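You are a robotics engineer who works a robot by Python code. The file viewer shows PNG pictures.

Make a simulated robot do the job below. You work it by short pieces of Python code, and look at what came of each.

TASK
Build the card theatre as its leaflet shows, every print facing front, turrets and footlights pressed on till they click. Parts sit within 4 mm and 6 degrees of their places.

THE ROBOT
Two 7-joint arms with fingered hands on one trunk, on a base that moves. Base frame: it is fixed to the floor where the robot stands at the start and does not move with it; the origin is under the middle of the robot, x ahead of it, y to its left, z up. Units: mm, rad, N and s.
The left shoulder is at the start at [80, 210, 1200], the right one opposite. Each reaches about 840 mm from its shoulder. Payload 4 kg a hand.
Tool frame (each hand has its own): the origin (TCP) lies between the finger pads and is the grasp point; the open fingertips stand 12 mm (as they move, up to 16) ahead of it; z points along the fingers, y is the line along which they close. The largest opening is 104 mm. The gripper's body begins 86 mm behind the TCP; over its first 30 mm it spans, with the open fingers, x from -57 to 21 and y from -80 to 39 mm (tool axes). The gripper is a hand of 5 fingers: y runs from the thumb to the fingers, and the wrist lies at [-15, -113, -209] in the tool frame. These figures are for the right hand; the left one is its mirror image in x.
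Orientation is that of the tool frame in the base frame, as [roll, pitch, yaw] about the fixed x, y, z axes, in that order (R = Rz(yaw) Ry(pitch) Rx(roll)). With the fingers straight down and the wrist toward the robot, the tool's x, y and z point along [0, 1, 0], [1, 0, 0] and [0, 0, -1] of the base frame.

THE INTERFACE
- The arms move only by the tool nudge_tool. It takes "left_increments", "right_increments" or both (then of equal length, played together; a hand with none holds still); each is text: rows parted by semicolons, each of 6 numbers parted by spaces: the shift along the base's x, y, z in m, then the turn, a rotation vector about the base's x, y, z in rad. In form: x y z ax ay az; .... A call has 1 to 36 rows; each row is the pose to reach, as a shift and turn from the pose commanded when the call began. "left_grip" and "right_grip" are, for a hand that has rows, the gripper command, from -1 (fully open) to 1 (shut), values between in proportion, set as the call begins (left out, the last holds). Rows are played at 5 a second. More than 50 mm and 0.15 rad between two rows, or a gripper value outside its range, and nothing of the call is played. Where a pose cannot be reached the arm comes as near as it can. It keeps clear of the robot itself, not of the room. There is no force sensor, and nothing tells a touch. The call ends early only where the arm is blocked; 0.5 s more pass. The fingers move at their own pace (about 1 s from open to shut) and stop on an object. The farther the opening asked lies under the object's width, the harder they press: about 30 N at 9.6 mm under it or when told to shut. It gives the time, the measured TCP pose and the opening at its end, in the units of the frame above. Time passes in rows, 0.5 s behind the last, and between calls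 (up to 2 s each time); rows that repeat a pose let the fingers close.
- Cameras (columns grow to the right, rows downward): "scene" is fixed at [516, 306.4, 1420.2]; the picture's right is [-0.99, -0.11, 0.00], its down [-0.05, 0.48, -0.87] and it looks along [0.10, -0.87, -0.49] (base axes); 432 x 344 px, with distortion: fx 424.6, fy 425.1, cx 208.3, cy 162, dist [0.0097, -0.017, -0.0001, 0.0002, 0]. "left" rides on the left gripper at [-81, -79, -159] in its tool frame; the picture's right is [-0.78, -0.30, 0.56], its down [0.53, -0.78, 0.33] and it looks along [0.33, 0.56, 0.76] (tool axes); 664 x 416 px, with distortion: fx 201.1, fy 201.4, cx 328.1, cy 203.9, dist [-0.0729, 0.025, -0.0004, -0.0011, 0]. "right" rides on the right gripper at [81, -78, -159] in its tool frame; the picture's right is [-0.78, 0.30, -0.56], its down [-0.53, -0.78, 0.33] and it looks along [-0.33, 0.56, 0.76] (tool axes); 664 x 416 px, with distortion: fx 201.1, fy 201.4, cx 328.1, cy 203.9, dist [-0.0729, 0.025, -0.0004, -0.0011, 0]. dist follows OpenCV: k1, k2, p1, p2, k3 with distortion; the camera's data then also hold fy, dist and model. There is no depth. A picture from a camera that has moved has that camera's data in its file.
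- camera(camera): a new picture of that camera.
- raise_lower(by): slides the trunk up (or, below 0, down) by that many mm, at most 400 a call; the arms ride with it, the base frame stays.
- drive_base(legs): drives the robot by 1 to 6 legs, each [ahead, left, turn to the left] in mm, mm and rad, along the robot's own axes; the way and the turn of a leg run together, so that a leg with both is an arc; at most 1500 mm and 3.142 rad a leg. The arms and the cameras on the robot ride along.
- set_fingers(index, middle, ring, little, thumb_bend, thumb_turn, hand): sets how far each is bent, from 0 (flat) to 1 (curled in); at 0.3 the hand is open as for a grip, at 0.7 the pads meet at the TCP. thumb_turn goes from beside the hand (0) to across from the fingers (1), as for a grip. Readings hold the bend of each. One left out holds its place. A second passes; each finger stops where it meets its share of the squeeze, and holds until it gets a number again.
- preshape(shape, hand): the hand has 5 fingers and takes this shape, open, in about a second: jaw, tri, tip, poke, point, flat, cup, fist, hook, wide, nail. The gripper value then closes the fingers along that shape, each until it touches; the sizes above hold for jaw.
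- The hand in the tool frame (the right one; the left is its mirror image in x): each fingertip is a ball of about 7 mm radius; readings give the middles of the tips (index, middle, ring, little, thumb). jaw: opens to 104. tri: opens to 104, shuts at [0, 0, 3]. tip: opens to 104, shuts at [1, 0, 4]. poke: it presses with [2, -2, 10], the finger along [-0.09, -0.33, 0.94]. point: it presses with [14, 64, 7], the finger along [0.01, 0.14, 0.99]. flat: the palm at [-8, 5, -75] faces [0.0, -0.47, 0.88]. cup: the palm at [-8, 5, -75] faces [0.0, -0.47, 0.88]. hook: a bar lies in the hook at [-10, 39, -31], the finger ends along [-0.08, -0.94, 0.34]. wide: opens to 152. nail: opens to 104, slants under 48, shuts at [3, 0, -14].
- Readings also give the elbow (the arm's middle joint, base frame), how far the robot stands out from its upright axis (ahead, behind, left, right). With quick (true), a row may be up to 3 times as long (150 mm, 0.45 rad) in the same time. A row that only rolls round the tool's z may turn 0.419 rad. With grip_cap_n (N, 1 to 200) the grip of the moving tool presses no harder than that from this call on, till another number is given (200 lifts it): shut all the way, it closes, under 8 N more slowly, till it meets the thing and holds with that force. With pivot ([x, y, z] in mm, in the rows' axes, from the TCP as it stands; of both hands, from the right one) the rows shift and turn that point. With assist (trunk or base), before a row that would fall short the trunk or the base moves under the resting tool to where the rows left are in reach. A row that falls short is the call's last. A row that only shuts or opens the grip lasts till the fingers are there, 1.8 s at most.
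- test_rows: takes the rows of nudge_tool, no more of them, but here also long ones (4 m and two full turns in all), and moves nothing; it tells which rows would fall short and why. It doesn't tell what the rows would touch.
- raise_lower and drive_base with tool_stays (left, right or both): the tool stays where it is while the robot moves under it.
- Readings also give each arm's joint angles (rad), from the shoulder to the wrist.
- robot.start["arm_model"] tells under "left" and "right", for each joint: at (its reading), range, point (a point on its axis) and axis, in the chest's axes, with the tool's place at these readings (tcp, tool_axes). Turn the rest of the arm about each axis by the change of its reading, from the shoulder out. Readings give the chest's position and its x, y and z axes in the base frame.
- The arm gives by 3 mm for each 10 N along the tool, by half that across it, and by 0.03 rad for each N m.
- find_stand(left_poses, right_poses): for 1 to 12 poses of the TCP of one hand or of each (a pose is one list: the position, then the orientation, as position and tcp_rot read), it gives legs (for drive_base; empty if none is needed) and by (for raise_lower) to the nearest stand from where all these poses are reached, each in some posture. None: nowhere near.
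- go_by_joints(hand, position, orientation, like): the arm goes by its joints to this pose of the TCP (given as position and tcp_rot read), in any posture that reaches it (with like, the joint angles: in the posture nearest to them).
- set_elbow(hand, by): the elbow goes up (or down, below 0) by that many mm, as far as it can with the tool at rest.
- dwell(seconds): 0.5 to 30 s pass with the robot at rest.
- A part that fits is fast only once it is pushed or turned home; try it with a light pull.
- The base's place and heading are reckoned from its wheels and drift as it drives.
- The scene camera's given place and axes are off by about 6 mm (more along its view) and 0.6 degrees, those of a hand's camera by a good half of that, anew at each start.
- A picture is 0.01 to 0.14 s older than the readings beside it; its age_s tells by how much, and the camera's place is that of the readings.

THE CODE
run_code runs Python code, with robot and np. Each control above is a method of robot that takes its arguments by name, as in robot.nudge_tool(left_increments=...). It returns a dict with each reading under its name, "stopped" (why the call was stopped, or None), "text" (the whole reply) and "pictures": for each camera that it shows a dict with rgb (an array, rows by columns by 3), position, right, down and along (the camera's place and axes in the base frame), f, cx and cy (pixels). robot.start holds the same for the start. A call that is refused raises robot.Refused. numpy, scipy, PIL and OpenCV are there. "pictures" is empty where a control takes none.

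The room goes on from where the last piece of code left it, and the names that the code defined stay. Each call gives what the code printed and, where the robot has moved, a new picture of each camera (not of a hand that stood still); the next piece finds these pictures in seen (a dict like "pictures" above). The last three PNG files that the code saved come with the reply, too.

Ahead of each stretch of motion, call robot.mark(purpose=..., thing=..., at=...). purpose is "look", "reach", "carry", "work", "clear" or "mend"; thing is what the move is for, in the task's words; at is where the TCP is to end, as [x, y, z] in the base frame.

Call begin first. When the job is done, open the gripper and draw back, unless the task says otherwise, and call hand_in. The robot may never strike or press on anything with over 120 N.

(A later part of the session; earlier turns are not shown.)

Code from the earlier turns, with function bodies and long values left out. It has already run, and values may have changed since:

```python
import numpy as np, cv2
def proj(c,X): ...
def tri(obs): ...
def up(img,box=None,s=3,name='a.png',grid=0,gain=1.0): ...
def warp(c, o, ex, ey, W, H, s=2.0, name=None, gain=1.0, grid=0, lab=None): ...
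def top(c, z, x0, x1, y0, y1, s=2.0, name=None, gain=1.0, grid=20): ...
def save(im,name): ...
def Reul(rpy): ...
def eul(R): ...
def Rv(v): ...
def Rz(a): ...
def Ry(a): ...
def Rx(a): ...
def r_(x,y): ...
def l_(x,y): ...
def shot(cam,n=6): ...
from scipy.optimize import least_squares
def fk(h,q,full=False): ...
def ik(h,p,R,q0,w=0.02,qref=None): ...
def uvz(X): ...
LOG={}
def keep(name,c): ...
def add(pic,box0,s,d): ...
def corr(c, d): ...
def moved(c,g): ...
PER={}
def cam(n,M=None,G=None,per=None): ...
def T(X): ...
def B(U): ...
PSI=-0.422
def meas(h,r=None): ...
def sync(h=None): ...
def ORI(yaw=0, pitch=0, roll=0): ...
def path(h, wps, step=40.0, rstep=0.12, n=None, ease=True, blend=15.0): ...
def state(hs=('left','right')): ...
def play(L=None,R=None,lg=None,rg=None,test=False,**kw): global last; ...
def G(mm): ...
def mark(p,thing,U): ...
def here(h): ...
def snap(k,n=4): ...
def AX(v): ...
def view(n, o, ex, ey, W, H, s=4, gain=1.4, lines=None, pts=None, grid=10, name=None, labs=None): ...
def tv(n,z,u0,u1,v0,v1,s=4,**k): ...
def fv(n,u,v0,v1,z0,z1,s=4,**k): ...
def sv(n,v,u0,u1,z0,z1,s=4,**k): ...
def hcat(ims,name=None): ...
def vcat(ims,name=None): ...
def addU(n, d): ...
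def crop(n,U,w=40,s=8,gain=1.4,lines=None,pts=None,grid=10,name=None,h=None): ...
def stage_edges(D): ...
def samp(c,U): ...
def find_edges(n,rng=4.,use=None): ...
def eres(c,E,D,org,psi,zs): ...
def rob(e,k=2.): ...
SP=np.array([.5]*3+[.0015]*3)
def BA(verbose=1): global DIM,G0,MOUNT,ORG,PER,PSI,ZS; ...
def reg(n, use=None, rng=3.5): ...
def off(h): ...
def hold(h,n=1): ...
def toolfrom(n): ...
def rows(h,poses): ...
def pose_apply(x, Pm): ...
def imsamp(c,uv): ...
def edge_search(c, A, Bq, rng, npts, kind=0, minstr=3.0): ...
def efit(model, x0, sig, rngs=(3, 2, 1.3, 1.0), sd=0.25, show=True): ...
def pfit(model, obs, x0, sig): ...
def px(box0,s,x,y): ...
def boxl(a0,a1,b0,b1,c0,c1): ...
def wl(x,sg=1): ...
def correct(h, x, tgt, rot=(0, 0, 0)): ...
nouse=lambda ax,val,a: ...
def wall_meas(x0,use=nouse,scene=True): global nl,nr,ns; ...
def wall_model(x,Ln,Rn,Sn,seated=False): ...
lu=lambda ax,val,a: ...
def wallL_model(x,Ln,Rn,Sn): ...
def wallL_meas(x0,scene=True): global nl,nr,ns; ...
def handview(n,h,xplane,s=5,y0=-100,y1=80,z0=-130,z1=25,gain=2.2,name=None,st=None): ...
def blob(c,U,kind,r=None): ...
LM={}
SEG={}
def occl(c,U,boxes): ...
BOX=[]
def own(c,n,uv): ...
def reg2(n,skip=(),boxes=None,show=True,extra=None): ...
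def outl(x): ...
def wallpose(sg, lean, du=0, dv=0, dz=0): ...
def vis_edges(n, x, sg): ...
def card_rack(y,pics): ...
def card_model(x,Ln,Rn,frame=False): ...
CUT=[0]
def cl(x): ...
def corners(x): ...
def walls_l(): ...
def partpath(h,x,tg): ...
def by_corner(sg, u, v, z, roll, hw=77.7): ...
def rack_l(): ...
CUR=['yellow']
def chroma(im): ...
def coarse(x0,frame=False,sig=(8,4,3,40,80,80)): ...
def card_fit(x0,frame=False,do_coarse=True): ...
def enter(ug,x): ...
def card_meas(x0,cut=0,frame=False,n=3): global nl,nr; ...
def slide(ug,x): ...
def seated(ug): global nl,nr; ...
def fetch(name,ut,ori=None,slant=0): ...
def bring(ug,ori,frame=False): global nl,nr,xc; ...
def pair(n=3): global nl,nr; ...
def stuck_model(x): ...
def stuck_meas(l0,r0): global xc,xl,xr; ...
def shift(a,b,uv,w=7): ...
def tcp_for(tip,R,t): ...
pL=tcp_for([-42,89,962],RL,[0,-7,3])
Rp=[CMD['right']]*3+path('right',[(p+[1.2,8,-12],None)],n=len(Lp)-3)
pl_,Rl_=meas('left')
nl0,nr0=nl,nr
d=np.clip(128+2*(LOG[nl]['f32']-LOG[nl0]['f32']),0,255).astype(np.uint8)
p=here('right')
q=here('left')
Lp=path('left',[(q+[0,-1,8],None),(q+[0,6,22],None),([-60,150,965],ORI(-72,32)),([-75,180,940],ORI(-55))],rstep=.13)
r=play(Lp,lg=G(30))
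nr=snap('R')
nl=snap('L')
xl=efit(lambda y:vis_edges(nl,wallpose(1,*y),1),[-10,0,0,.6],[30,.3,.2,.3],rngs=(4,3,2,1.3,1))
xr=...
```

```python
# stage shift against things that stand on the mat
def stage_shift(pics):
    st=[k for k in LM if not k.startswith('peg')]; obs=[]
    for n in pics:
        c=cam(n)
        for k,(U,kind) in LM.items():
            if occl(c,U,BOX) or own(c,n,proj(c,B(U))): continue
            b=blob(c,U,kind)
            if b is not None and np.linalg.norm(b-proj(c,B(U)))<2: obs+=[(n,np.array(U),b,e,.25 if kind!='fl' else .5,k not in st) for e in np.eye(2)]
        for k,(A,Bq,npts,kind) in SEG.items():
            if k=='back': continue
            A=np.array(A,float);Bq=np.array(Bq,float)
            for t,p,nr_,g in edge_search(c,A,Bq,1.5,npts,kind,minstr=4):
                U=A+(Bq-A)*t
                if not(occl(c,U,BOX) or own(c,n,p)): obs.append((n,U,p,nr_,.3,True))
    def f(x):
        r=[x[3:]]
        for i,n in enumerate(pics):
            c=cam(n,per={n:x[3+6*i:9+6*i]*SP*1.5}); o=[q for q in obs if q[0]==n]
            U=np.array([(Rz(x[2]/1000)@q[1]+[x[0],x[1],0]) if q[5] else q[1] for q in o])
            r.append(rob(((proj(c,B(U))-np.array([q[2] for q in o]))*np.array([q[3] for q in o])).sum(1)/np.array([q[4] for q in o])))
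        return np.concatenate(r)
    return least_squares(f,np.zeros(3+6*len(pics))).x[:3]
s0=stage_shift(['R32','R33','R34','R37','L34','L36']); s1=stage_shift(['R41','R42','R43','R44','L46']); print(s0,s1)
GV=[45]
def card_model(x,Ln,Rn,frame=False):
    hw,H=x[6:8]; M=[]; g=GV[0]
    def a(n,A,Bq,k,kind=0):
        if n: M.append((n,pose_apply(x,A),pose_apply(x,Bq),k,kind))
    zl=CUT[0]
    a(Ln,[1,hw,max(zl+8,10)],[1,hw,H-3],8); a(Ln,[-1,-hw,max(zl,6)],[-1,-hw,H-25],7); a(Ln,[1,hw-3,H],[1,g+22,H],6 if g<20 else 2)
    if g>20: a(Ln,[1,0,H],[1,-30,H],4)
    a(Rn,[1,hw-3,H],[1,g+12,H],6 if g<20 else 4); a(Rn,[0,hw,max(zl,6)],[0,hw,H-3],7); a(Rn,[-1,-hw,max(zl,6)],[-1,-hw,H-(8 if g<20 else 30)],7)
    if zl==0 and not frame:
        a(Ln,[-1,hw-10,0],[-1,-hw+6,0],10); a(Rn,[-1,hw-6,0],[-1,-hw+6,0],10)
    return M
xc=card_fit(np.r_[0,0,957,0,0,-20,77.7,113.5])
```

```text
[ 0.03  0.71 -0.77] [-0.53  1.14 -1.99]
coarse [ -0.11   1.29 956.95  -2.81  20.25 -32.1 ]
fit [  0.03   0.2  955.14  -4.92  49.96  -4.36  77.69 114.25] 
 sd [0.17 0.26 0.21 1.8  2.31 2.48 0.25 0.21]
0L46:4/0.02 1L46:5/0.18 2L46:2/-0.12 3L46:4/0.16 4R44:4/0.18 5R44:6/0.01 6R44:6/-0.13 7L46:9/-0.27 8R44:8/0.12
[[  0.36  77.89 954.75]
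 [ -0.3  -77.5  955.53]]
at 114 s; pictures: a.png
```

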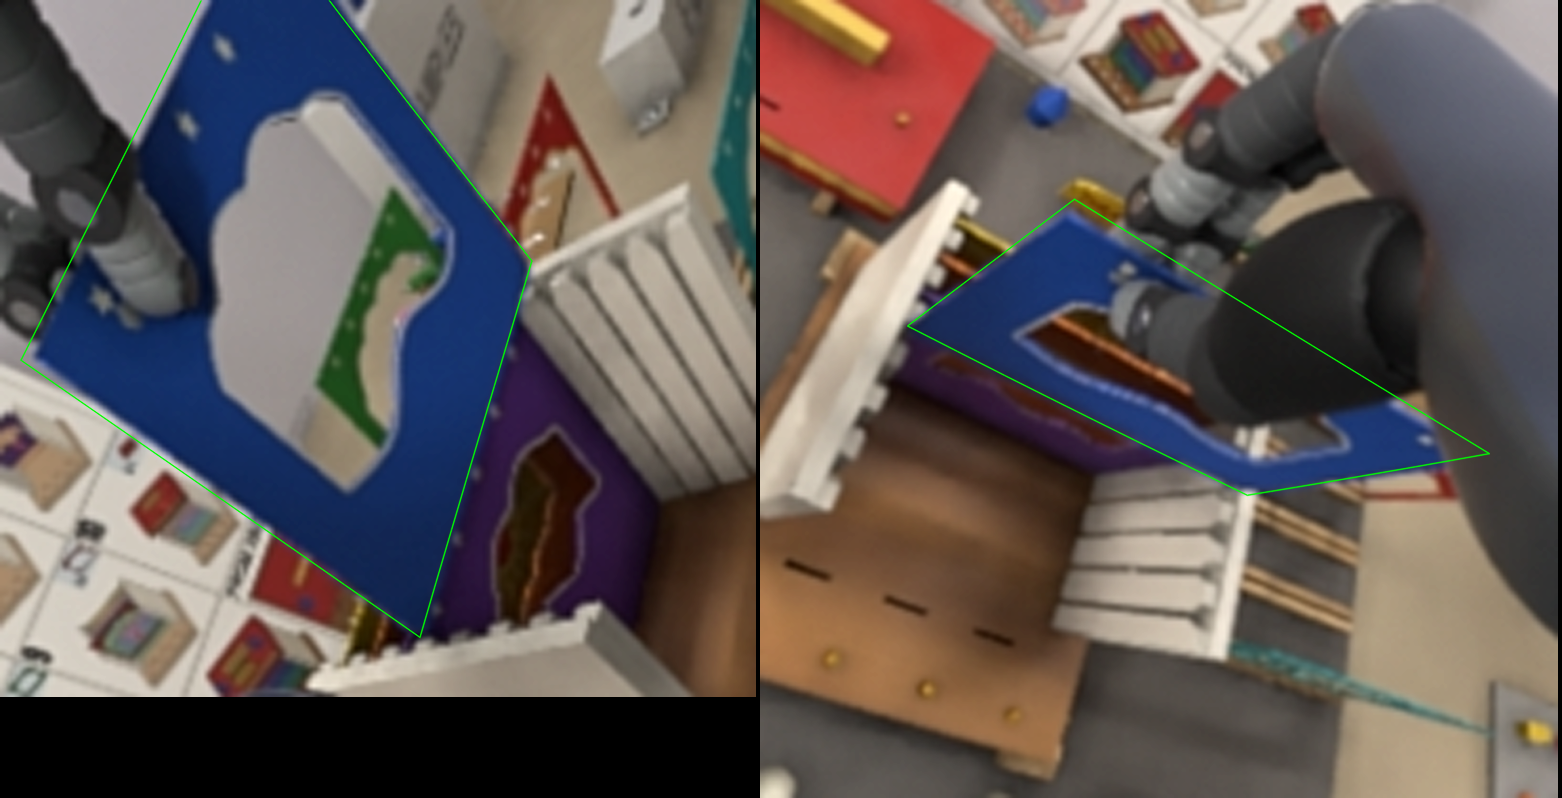

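```python
def cbox(n,U,w):
    uv=proj(cam(n),B(U)); return (int(max(0,uv[0]-w)),int(max(0,uv[1]-w)))
bl=cbox(nl,[xc[0],0,1000],90); br=cbox(nr,[xc[0],0,1000],105)
Pm=np.array([[0,77.7,113.6],[0,77.7,0],[0,-77.7,0]])
ob=[(nl,0,px(bl,4.2,33,358)),(nl,1,px(bl,4.2,424,632)),(nl,2,px(bl,4.2,533,262)),(nr,0,px(br,3.8,306,211)),(nr,1,px(br,3.8,145,327)),(nr,2,px(br,3.8,487,495))]
x=pfit(lambda x:pose_apply(x,Pm),ob,xc[:6],[20,20,20,300,300,300])
# the stage has shifted a little: keep the stage axes on the stage
d=s1-s0*0.5; LMB={k:B(U) for k,(U,kind) in LM.items() if not k.startswith('peg')}
ORG=B([d[0],d[1],0]); PSI+=d[2]/1000
for k in LMB: LM[k]=(T(LMB[k]),LM[k][1])
reg2(nr,skip=('back',)); reg2(nl,skip=('back',))
xc=card_fit(np.r_[x,77.7,113.6],do_coarse=False)
```

```text
pfit [ -0.43  -0.12 954.65  -6.95  30.27   1.74] res px [-0.1  0.1 -0.1  1.1 -0.2 -0.3  0.3  0.2  0.3  0.5 -0.   0. ]
R44 per [ 0.54  1.07  0.39 -1.65  1.27 -3.18] fl1:2/0.2 fl2:2/0.2 fl3:2/0.2 peg1:2/0.1 peg2:2/0.1 peg3:2/0.3 peg4:2/0.0 rpegL:2/0.4 rpegR:2/0.2 front:8/0.1 left:6/1.1 right:1/0.3 fs-1:2/0.0 fe-1-1:1/0.0 fe-11:1/0.2 fs0:2/0.0 fe0-1:1/0.1 fe01:1/0.1 fs1:2/0.0 fe1-1:1/0.2 fe11:1/0.1
L46 per [ 0.86 -0.71 -0.49  2.36  3.21  0.81] fl1:2/0.2 fl2:2/0.5 fl3:2/0.1 peg1:2/0.2 peg2:2/0.1 peg3:2/0.0 peg4:2/0.1 front:8/0.1 left:3/0.1 right:1/0.2 fs-1:2/0.2 fe-1-1:1/0.2 fe-11:1/0.2 fs0:2/0.0 fe0-1:1/0.1 fe01:1/0.2 fs1:2/0.0 fe1-1:1/0.1 fe11:1/0.3
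coarse [ -0.43  -0.12 954.65  -6.95  30.27   1.74]
fit [  0.8   -0.1  953.94  -4.46  15.62  12.76  77.41 113.71] 
 sd [0.14 0.22 0.18 1.73 1.98 1.96 0.21 0.18]
0L46:8/0.06 1L46:7/0.08 2L46:2/0.36 3L46:4/0.06 4R44:3/-0.00 5R44:7/-0.24 6R44:7/-0.12 7L46:10/-0.11 8R44:10/0.07
[[ -0.19  77.31 953.6 ]
 [  1.79 -77.51 954.28]]
at 114 s; pictures: a.png
```

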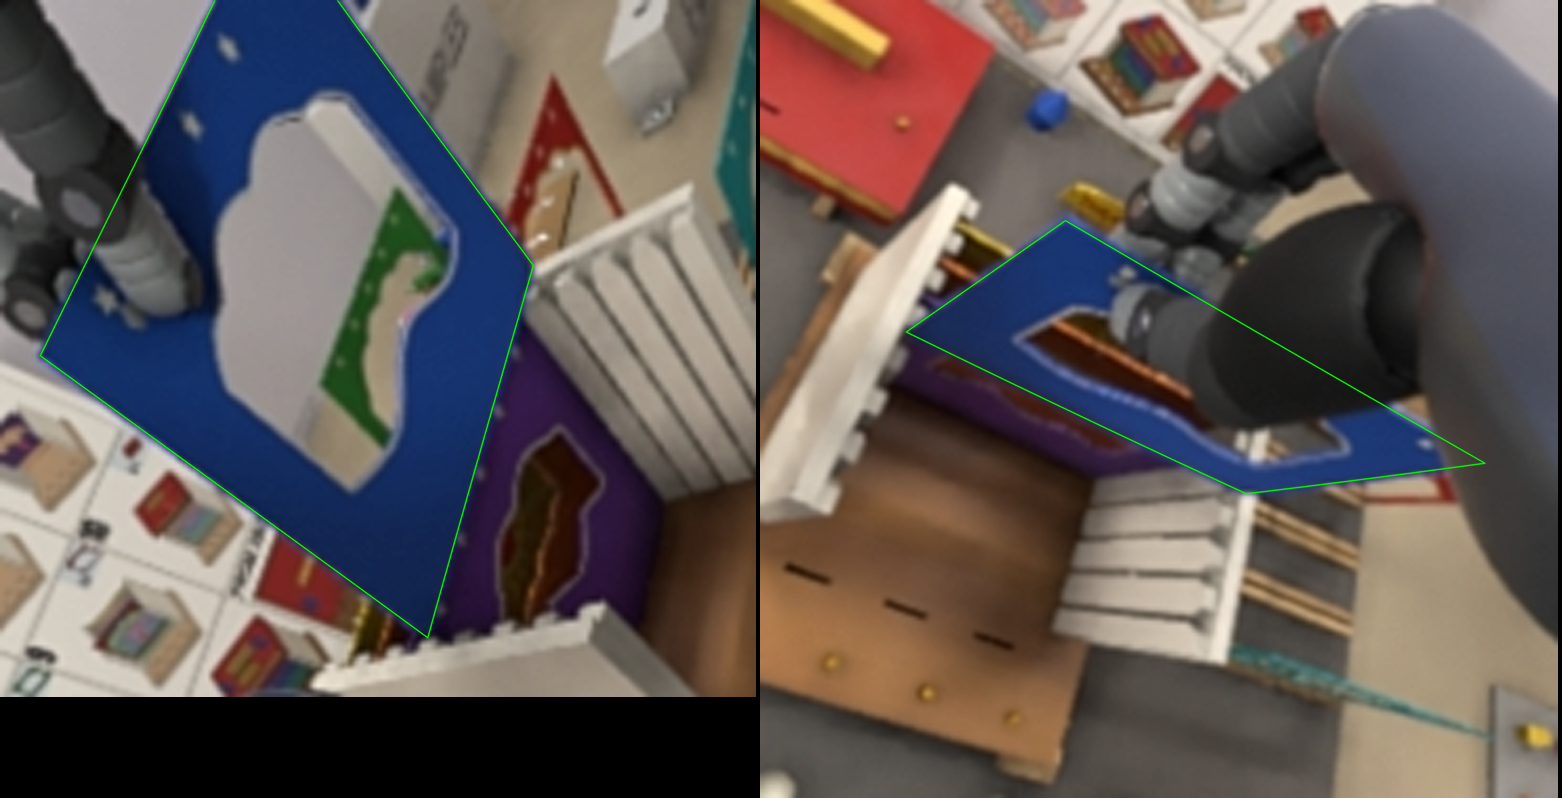

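```python
def walls_meas():
    global xl,xr
    xl=efit(lambda y:vis_edges(nl,wallpose(1,*y),1),[xl[0],0,0,.6],[30,.3,.2,.3],rngs=(4,3,2,1.3,1),show=False)
    xr=efit(lambda y:[m for i,m in enumerate(vis_edges(nl,wallpose(-1,*y),-1)) if 0<i<6]+[m for i,m in enumerate(vis_edges(nr,wallpose(-1,*y),-1)) if 0<i<6],[xr[0],-.2,0,.6],[30,.3,.2,.3],rngs=(4,3,2,1.3,1),show=False)
    print('walls lean (inward +): left',xl,'right',xr)
tg=[([0,.7,952],(0,5,0)),([0,.7,948],(0,0,0)),([0,.7,944],(0,0,0)),([0,.7,940],(0,0,0)),([0,.6,935],(0,0,0))]
w=partpath('right',xc,tg)
mark('mend','blue card',T(w[-1][0]))
r=play(None,w); print(r['right_fingertips'])
xc=card_meas([0,.6,935,0,0,0],cut=20); walls_meas()
```

```text
t 115.5 chest z 1290.0
right at [   0.     45.19 1041.2 ] off [-0.9   1.69  1.07] rot off [0.21 0.74 1.56] gap 0.1 q [ 0.08  1.06 -1.29  1.73  0.33 -1.77  1.32] elb [-139. -250. 1139.]
[[9.1, 3.8, 4.1], [-7.9, 4.8, 3.9], [-25.9, -5.6, -64.9], [-36.7, -5.7, -70.1], [0.1, -6.7, 1.8]]
pic R45
pic L47
fit [ -0.4    0.82 936.76   5.44  -3.45   7.18  77.79 113.71] 
 sd [0.57 0.43 0.32 2.95 5.26 2.76 0.18 0.3 ]
0L47:8/0.01 1L47:7/0.02 2L47:2/0.26 3L47:4/-0.02 4R45:4/0.14 5R45:7/0.00 6R45:7/-0.05
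[[ -0.96  78.6  937.18]
 [  0.16 -76.97 936.34]]
walls lean (inward +): left [-5.49 -0.29 -0.12  0.55] right [ 4.7  -0.01  0.02  0.58]
at 116 s; pictures: scene, right, a.png
```

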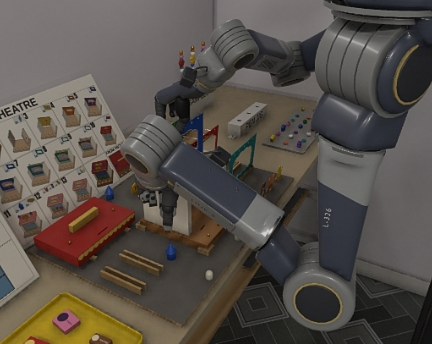

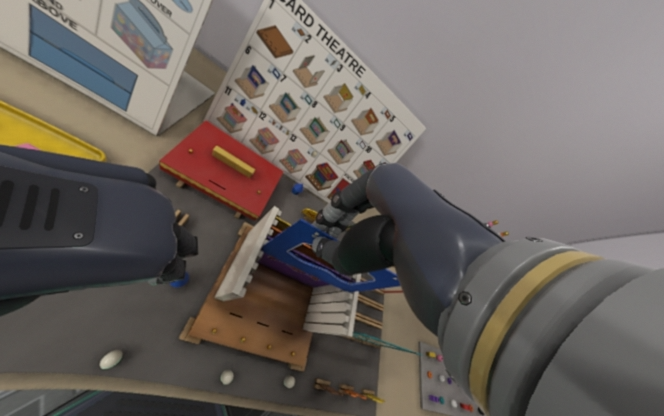

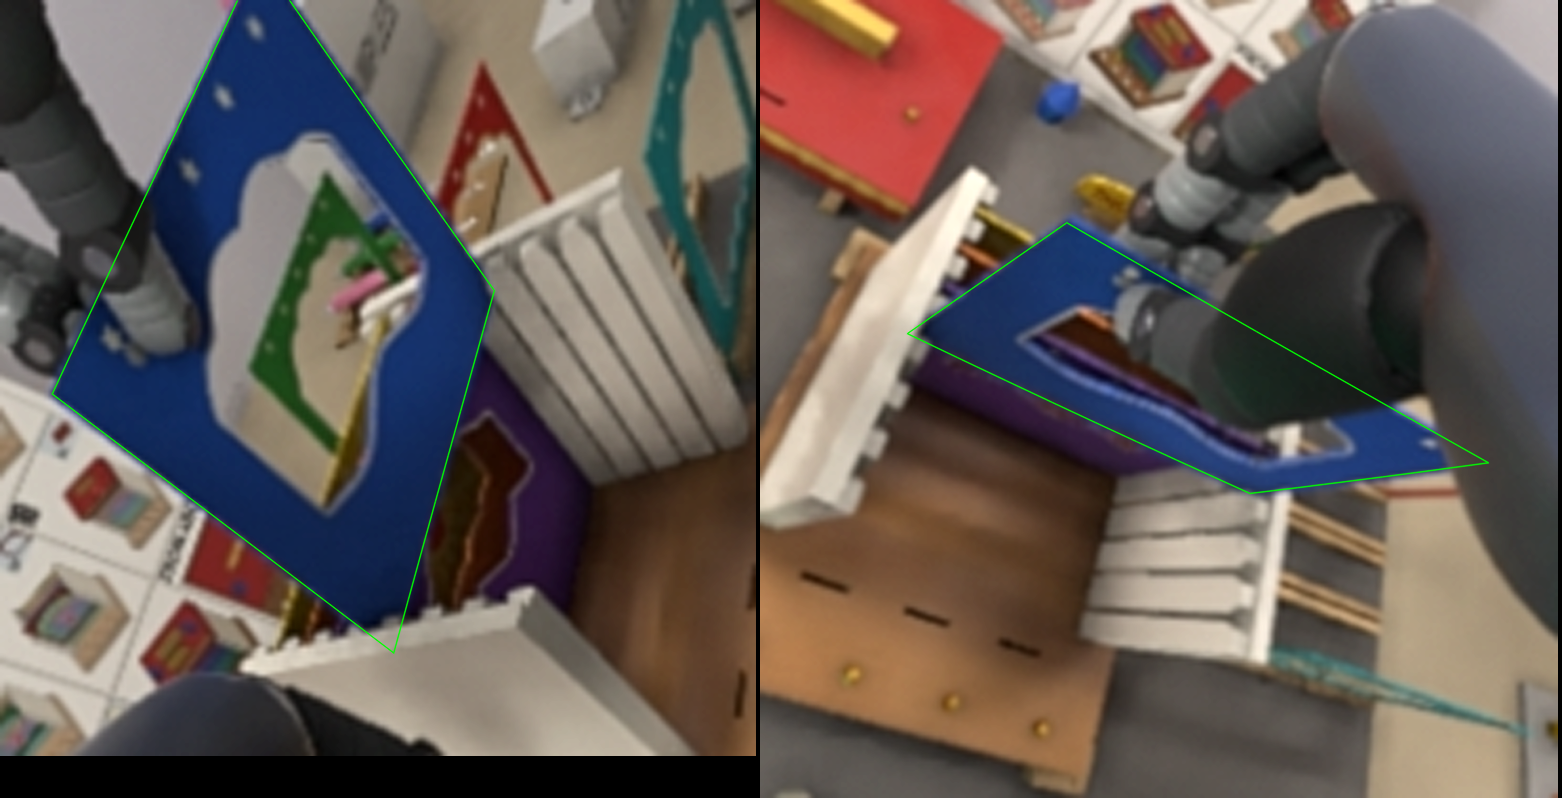

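```python
def slide(ug,x):
    ztcp=T(toolfrom(nr)[0])[2]
    p,R=correct('right',x,[ug,.3,x[2]-(ztcp-957.8)],(0,0,0))
    mark('carry',CUR[0]+' card',p)
    play(None,path('right',[(p,R)],step=24))
    if off('right')[2]>4: print('resistance'); return False
    mark('clear',CUR[0]+' card',p)
    r=play(None,hold('right'),rg=G(8)); print(r['right_fingertips']); return True
slide(0,xc); seated(0); walls_meas()
```

```text
t 117.0 chest z 1290.6
right at [  0.63  45.26 958.1 ] off [-1.35  1.71  0.9 ] rot off [ 4.71 -0.7  -2.26] gap 0.1 q [ 0.13  0.93 -1.45  1.63  0.2  -1.59  1.4 ] elb [-159. -263. 1106.]
t 118.3 chest z 1290.6
right at [  0.72  45.3  958.3 ] off [-1.26  1.75  1.1 ] rot off [ 4.71 -0.7  -2.26] gap 8.7 q [ 0.13  0.93 -1.45  1.63  0.2  -1.59  1.4 ] elb [-161. -260. 1108.]
[[8.9, 11.0, 4.1], [-8.2, 10.9, 4.0], [-24.5, -7.2, -58.2], [-36.1, -7.9, -64.0], [0.2, -12.3, 2.9]]
pic R46
pic L48
walls lean (inward +): left [-5.94 -0.33 -0.07  0.45] right [ 4.2  -0.04  0.03  0.61]
at 118 s; pictures: scene, right, a.png
```

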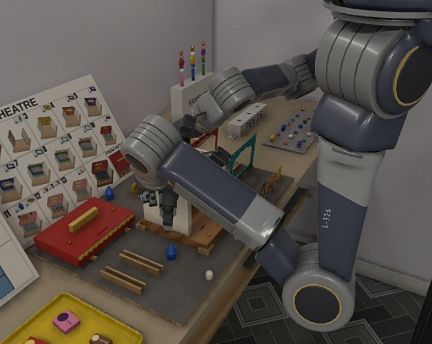

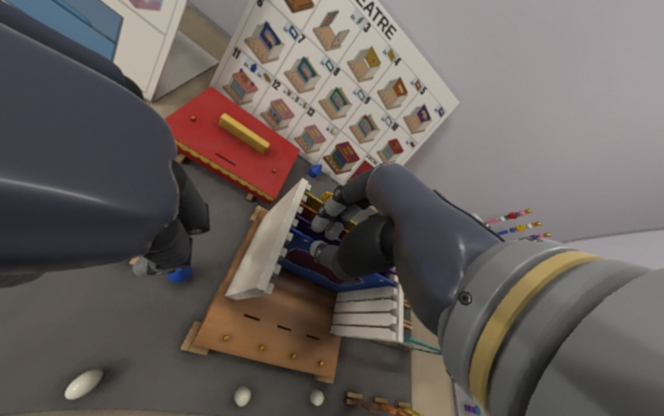

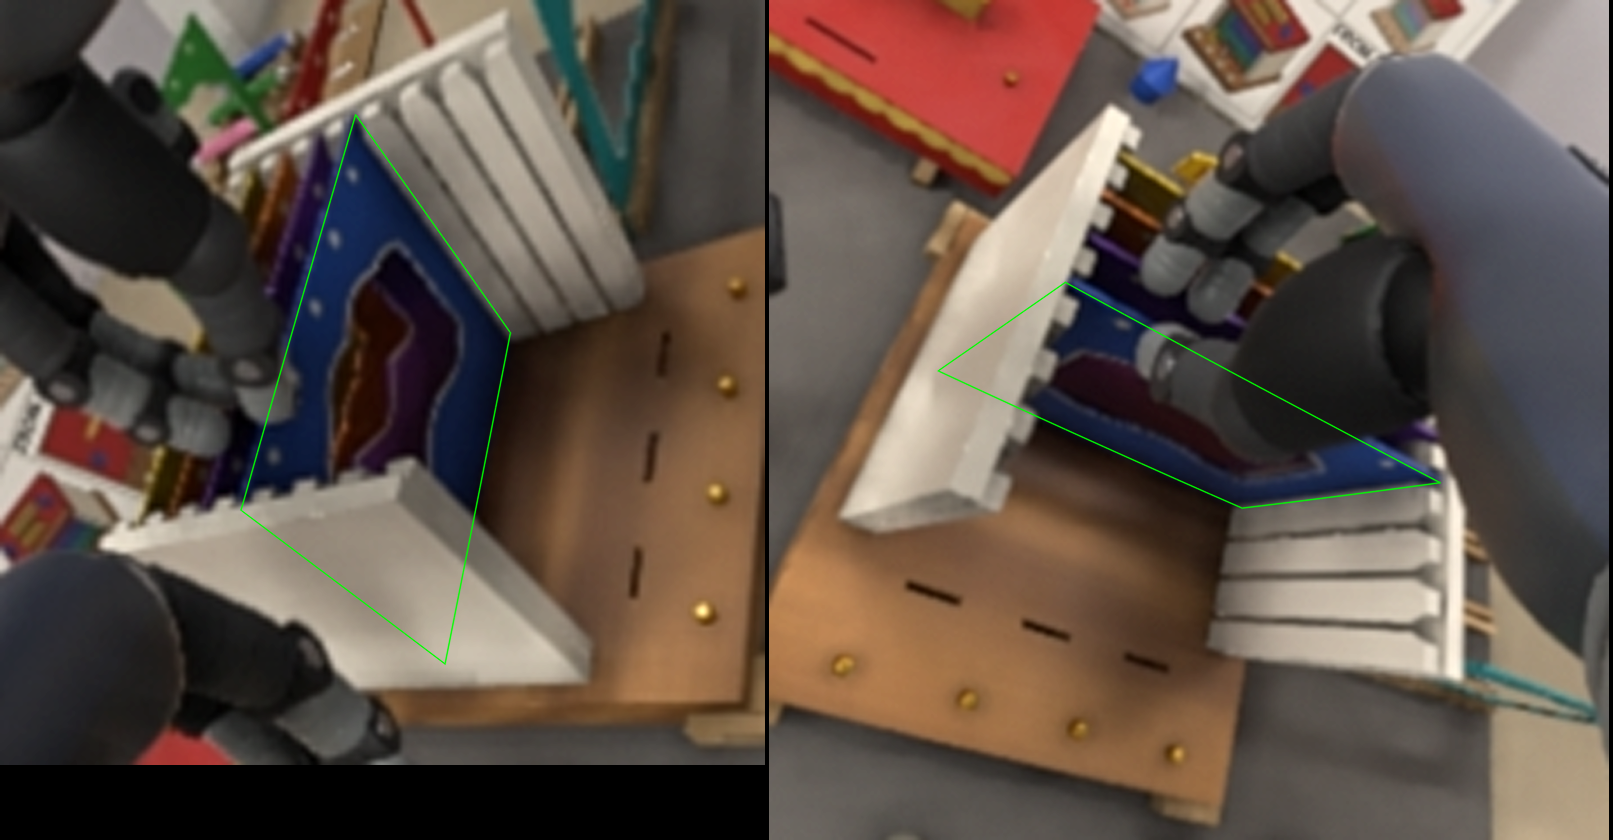

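```python
import inspect
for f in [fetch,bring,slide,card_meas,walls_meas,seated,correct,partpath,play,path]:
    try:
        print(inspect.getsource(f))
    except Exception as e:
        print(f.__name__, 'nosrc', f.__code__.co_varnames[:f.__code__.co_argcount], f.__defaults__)
print(state())
```

```text
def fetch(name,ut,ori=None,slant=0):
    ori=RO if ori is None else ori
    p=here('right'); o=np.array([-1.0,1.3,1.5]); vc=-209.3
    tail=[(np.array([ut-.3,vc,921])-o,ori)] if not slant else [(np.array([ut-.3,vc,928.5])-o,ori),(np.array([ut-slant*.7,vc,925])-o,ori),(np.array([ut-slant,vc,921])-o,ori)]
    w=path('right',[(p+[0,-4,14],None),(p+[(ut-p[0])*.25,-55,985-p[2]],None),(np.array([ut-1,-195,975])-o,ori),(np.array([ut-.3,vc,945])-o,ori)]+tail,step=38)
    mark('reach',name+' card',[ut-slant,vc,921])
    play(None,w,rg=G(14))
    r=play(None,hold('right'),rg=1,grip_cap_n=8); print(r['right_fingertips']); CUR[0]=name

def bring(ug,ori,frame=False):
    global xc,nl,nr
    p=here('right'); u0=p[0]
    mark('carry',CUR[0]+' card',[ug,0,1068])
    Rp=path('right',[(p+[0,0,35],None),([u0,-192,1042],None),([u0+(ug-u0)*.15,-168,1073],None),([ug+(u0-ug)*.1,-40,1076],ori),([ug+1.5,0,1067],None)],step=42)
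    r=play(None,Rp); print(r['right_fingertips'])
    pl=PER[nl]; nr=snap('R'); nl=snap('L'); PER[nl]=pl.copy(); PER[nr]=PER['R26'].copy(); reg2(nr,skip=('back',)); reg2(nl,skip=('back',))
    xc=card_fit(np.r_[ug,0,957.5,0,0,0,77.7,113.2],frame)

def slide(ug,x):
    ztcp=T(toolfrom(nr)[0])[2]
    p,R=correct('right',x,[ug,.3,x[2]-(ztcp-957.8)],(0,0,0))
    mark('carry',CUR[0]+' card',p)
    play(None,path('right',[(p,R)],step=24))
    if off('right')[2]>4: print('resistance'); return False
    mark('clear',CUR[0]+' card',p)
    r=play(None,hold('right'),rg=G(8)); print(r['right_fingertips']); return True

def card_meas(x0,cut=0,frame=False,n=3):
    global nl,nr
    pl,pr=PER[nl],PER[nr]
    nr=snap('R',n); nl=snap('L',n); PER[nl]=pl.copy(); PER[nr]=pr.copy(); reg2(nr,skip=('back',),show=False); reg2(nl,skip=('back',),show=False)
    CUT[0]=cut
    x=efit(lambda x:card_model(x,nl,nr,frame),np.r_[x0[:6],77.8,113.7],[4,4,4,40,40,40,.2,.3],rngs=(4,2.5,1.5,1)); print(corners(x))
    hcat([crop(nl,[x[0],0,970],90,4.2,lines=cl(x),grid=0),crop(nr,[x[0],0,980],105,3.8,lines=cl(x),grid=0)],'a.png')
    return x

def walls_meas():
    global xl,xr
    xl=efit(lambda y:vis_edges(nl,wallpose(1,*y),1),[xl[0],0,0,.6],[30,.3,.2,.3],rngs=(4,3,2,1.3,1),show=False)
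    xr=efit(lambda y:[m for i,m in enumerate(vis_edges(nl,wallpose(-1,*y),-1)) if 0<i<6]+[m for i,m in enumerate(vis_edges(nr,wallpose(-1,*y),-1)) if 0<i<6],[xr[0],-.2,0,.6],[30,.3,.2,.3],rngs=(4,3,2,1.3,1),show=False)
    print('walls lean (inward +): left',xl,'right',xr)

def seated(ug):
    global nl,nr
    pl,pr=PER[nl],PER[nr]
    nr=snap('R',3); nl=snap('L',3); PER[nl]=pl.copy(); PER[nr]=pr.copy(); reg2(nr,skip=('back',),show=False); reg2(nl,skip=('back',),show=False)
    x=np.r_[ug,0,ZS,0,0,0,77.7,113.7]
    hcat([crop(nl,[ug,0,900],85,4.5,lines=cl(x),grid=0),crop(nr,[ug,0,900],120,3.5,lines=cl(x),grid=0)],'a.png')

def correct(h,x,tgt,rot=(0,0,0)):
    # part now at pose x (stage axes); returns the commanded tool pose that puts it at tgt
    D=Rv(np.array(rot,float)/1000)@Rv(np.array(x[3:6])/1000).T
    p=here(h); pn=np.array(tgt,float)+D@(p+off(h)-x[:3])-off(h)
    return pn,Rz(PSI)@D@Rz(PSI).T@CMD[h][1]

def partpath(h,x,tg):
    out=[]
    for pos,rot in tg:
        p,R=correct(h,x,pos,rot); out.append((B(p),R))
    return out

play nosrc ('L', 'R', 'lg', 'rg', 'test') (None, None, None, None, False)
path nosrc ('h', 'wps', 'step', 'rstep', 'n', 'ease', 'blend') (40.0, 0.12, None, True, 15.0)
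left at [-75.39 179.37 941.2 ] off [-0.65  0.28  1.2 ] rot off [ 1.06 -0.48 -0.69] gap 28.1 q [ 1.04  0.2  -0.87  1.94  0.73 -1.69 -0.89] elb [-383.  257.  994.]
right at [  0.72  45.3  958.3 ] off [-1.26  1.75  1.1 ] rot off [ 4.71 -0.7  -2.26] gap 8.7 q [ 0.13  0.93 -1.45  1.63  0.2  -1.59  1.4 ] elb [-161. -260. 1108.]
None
at 118 s; pictures: none, as the robot has not moved
```

```python
ns=snap('S')
from PIL import Image
Image.fromarray(np.clip(LOG[nr]['rgb'],0,255).astype(np.uint8)).resize((1328,832),Image.BICUBIC).save('a.png')
Image.fromarray(np.clip(LOG[nl]['rgb'],0,255).astype(np.uint8)).resize((1328,832),Image.BICUBIC).save('b.png')
Image.fromarray(np.clip(LOG[ns]['rgb'],0,255).astype(np.uint8)).resize((1296,1032),Image.BICUBIC).save('c.png')
print(ns,nl,nr)
```

```text
pic S23
S23 L48 R46
at 118 s; pictures: a.png, b.png, c.png
```

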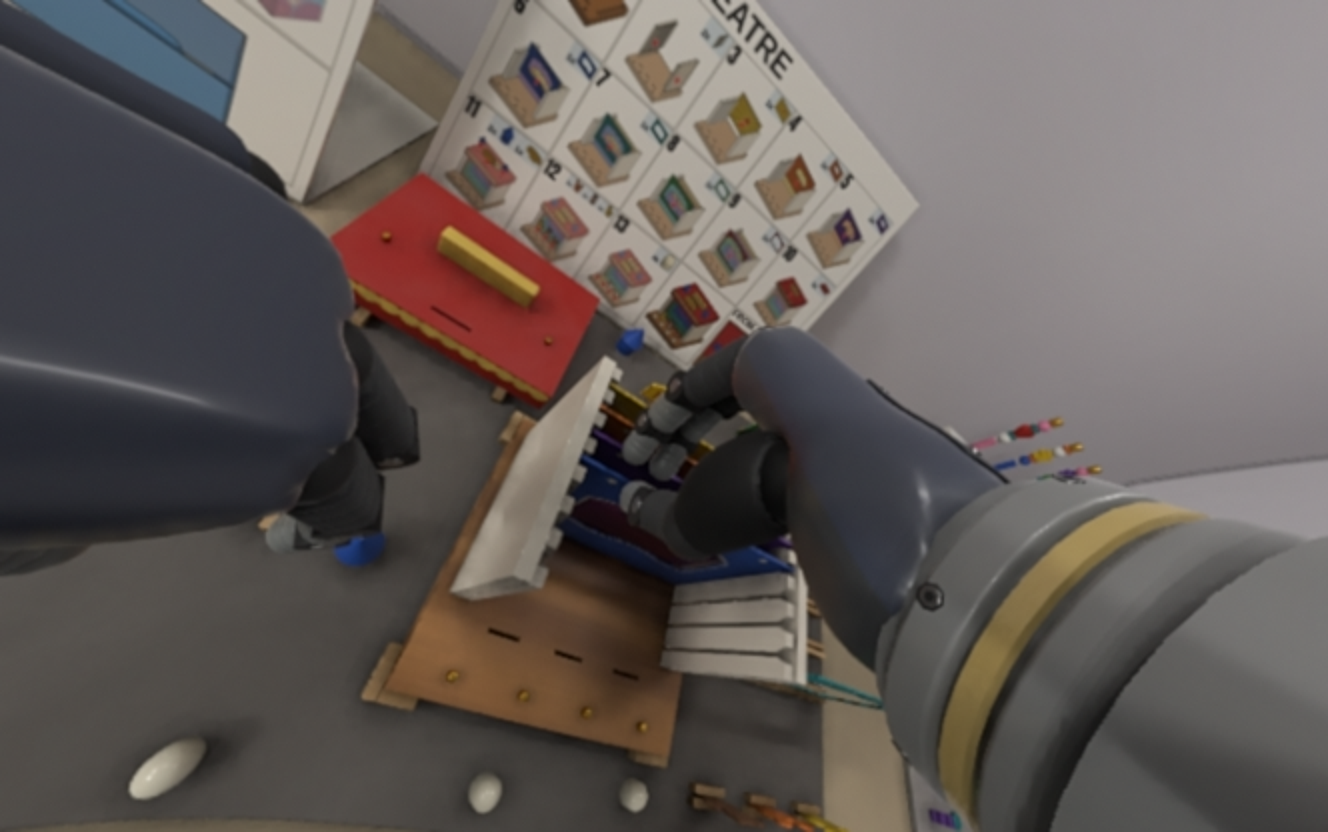

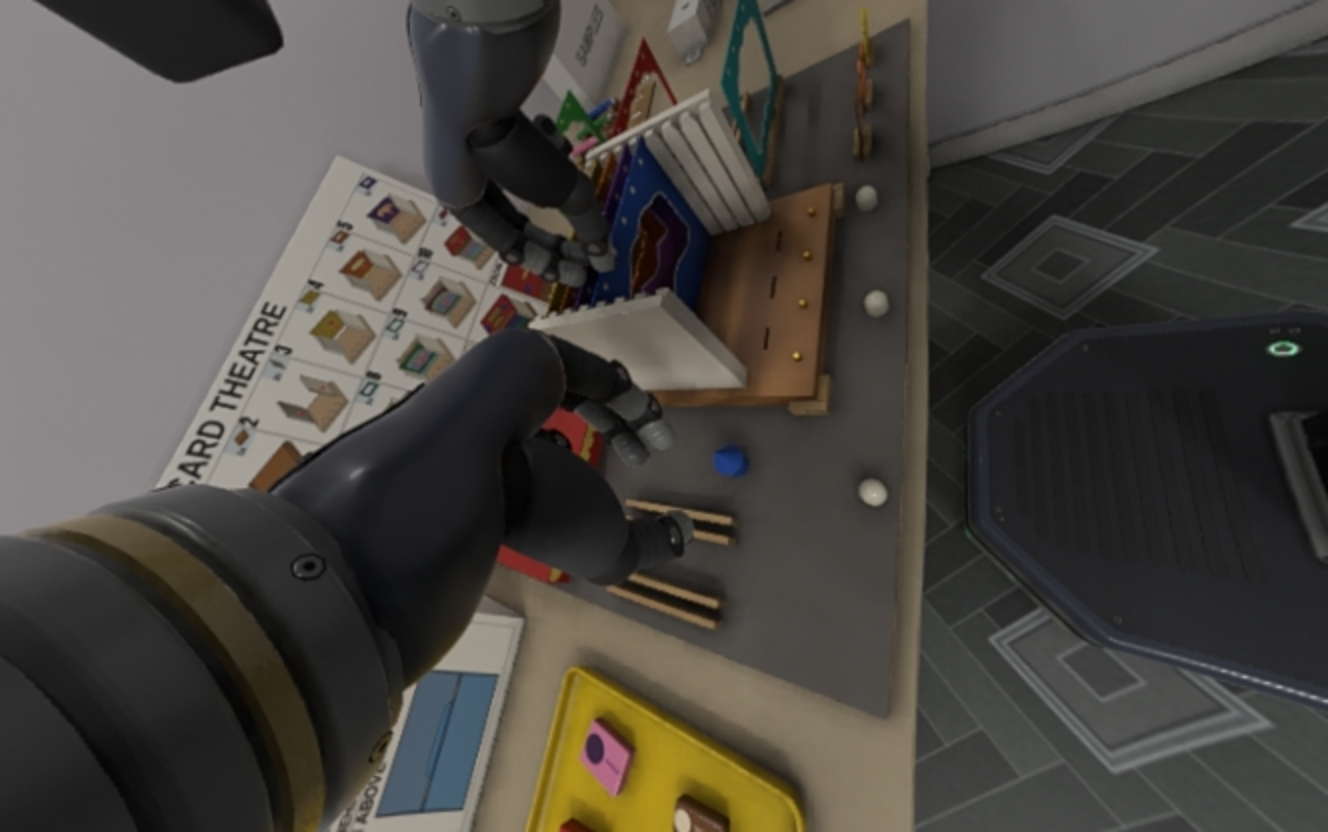

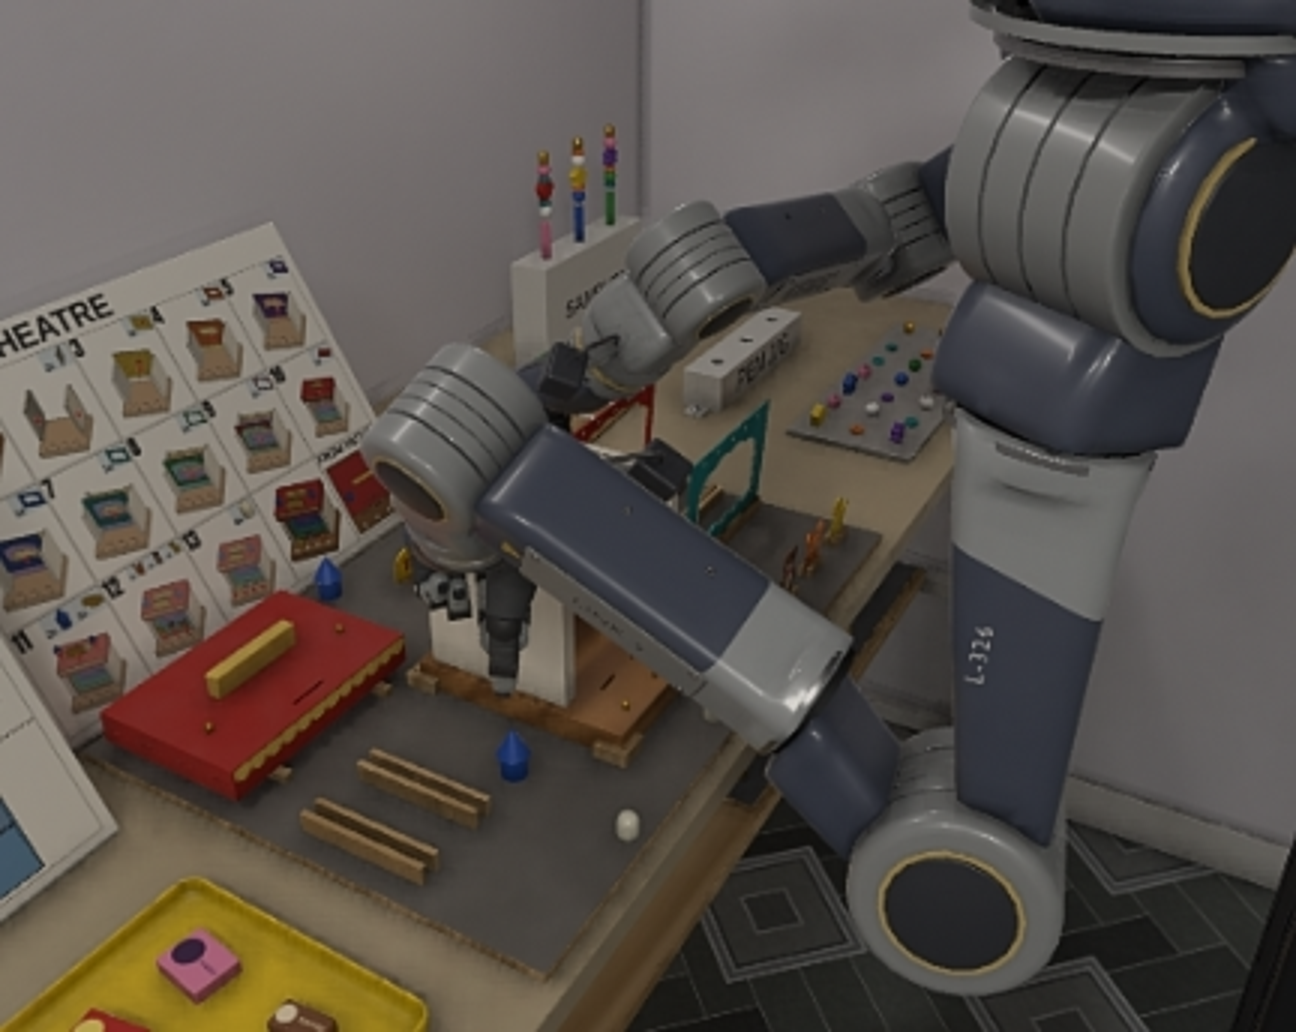

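```python
def rackl(uh,ut,vc=-209.8,zt=924.5):
    return [[np.array([ut,vc+77.7,zt]),np.array([ut,vc-77.7,zt])],[np.array([ut,vc+77.7,zt]),np.array([uh,vc+77.7,811])],[np.array([ut,vc-77.7,zt]),np.array([uh,vc-77.7,811])]]
print(cl(np.r_[0,0,0,0,0,0,77.7,113.7]))
Ls=rackl(-42,-47.5)+rackl(78,70.5)+rackl(198,191)
hcat([crop(nl,[0,-209,880],70,6,lines=Ls,grid=0),crop(ns,[0,-209,880],60,7,lines=Ls,grid=0)],'a.png')
```

```text
[array([[  0. ,  77.7,   0. ],
       [  0. ,  77.7, 113.7],
       [  0. , -77.7, 113.7],
       [  0. , -77.7,   0. ],
       [  0. ,  77.7,   0. ]])]
at 118 s; pictures: a.png
```

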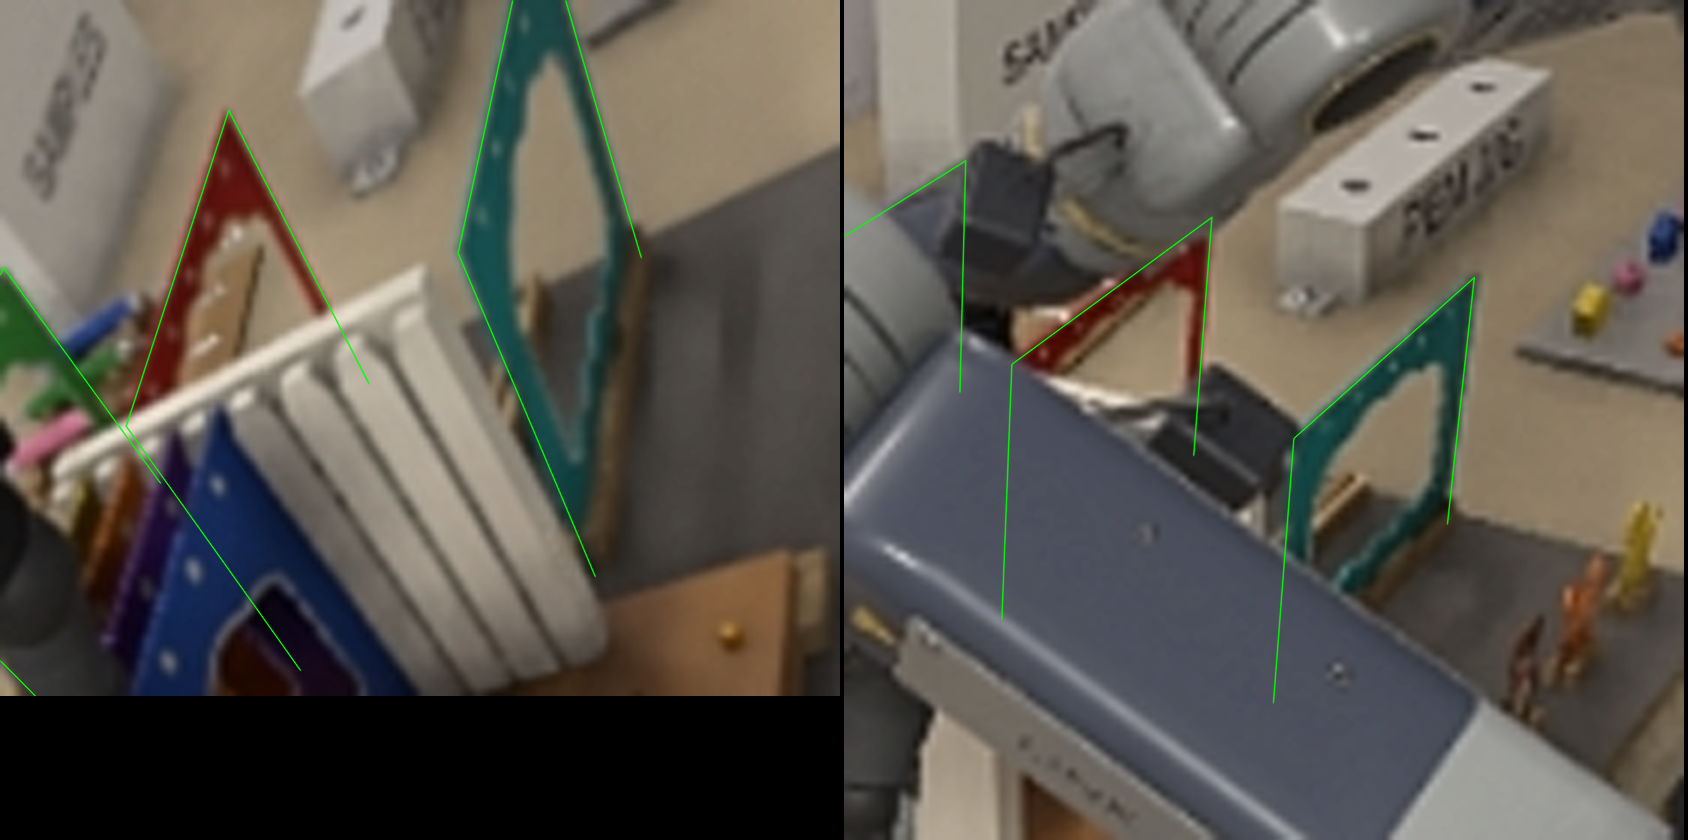

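```python
GV[0]=0
fetch('teal',-47.5)
print(state())
```

```text
t 121.3 chest z 1291.5
right at [ -47.77 -209.1   923.  ] off [-0.97  1.5   3.5 ] rot off [-1.17  4.73 -1.53] gap 14.2 q [ 1.38  0.95 -2.01  2.05  0.28 -1.07  0.94] elb [-366. -459. 1124.]
t 122.4 chest z 1291.5
right at [ -47.72 -208.97  923.1 ] off [-0.92  1.63  3.6 ] rot off [-1.17  4.73 -1.53] gap 0.0 q [ 1.38  0.95 -2.    2.05  0.28 -1.07  0.94] elb [-366. -459. 1124.]
[[8.7, 5.8, 3.8], [-9.2, 5.6, 4.0], [-24.8, -6.6, -56.6], [-35.8, -7.9, -62.8], [-0.4, -6.9, 3.1]]
left at [-76.97 179.21 942.3 ] off [-2.22  0.12  2.3 ] rot off [ 3.27 -0.15 -0.69] gap 28.1 q [ 1.04  0.19 -0.87  1.94  0.72 -1.69 -0.89] elb [-387.  259.  991.]
right at [ -47.72 -208.97  923.1 ] off [-0.92  1.63  3.6 ] rot off [-1.17  4.73 -1.53] gap 0.0 q [ 1.38  0.95 -2.    2.05  0.28 -1.07  0.94] elb [-366. -459. 1124.]
None
at 122 s; pictures: scene, right
```

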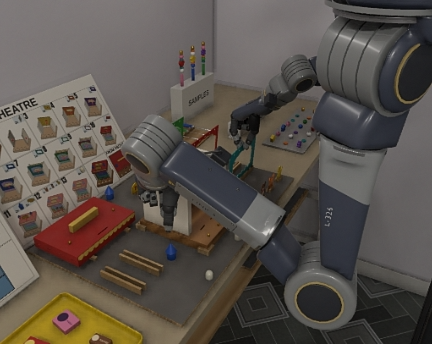

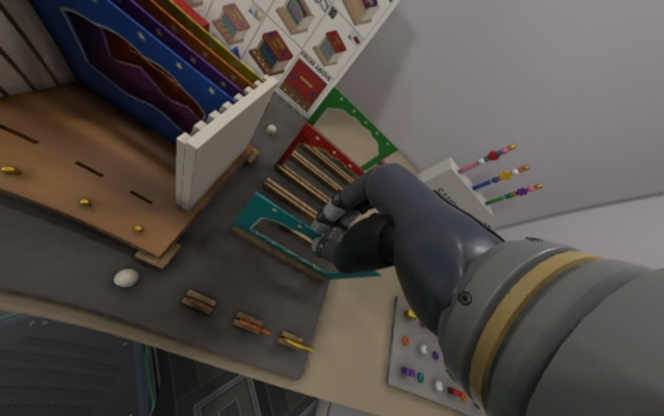

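```python
nteal=snap('R',6); print(nteal)
bring(-16,ORI(1.5,4))
print(xc)
```

```text
pic R47
R47
t 125.4 chest z 1290.3
right at [ -13.37    2.77 1068.7 ] off [1.13 2.77 1.7 ] rot off [-1.01  0.19  0.81] gap 0.0 q [ 0.28  1.25 -1.41  1.9   0.58 -1.73  1.38] elb [-128. -305. 1190.]
[[8.7, 5.8, 3.8], [-9.3, 5.3, 3.8], [-25.0, -5.0, -64.7], [-36.9, -5.4, -69.9], [0.3, -6.6, 2.1]]
pic R48
pic L49
R48 per [-0.25  0.82  0.73 -0.77 -0.2  -2.79] fl1:2/0.7 fl2:2/0.2 fl3:2/0.2 peg1:2/0.1 peg2:2/0.3 peg3:2/0.1 peg4:2/0.1 rpegL:2/0.3 rpegR:2/0.3 front:8/0.2 left:6/0.3 right:1/0.3 fs-1:2/0.1 fe-1-1:1/0.1 fe-11:1/0.0 fs0:2/0.0 fe0-1:1/0.0 fe01:1/0.3 fs1:2/0.0 fe1-1:1/0.4 fe11:1/0.0
L49 per [-0.2  -0.5  -0.15  1.96  0.07  0.69] fl1:2/0.2 fl2:2/0.4 fl3:2/0.2 peg1:2/0.2 peg2:2/0.2 peg3:2/0.3 peg4:2/0.2 front:8/0.0 left:3/0.4 right:1/0.1 fs-1:2/0.1 fe-1-1:1/0.0 fe-11:1/0.2 fs0:2/0.0 fe0-1:1/0.1 fe01:1/0.1 fs1:2/0.1 fe1-1:1/0.0 fe11:1/0.1
coarse [-13.69  -0.41 956.26  11.77  20.24   3.27]
fit [-15.3    1.18 956.8   14.11  21.08  -2.84  77.83 113.5 ] 
 sd [0.15 0.19 0.18 2.06 1.89 2.16 0.21 0.2 ]
0L49:8/-0.40 1L49:6/-0.10 2L49:6/0.01 3R48:6/0.14 4R48:6/0.29 5R48:7/0.18 6L49:10/-0.10 7R48:9/0.11
[[-15.06  79.   957.89]
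 [-15.53 -76.65 955.7 ]]
[-15.3    1.18 956.8   14.11  21.08  -2.84  77.83 113.5 ]
at 125 s; pictures: scene, right, a.png
```

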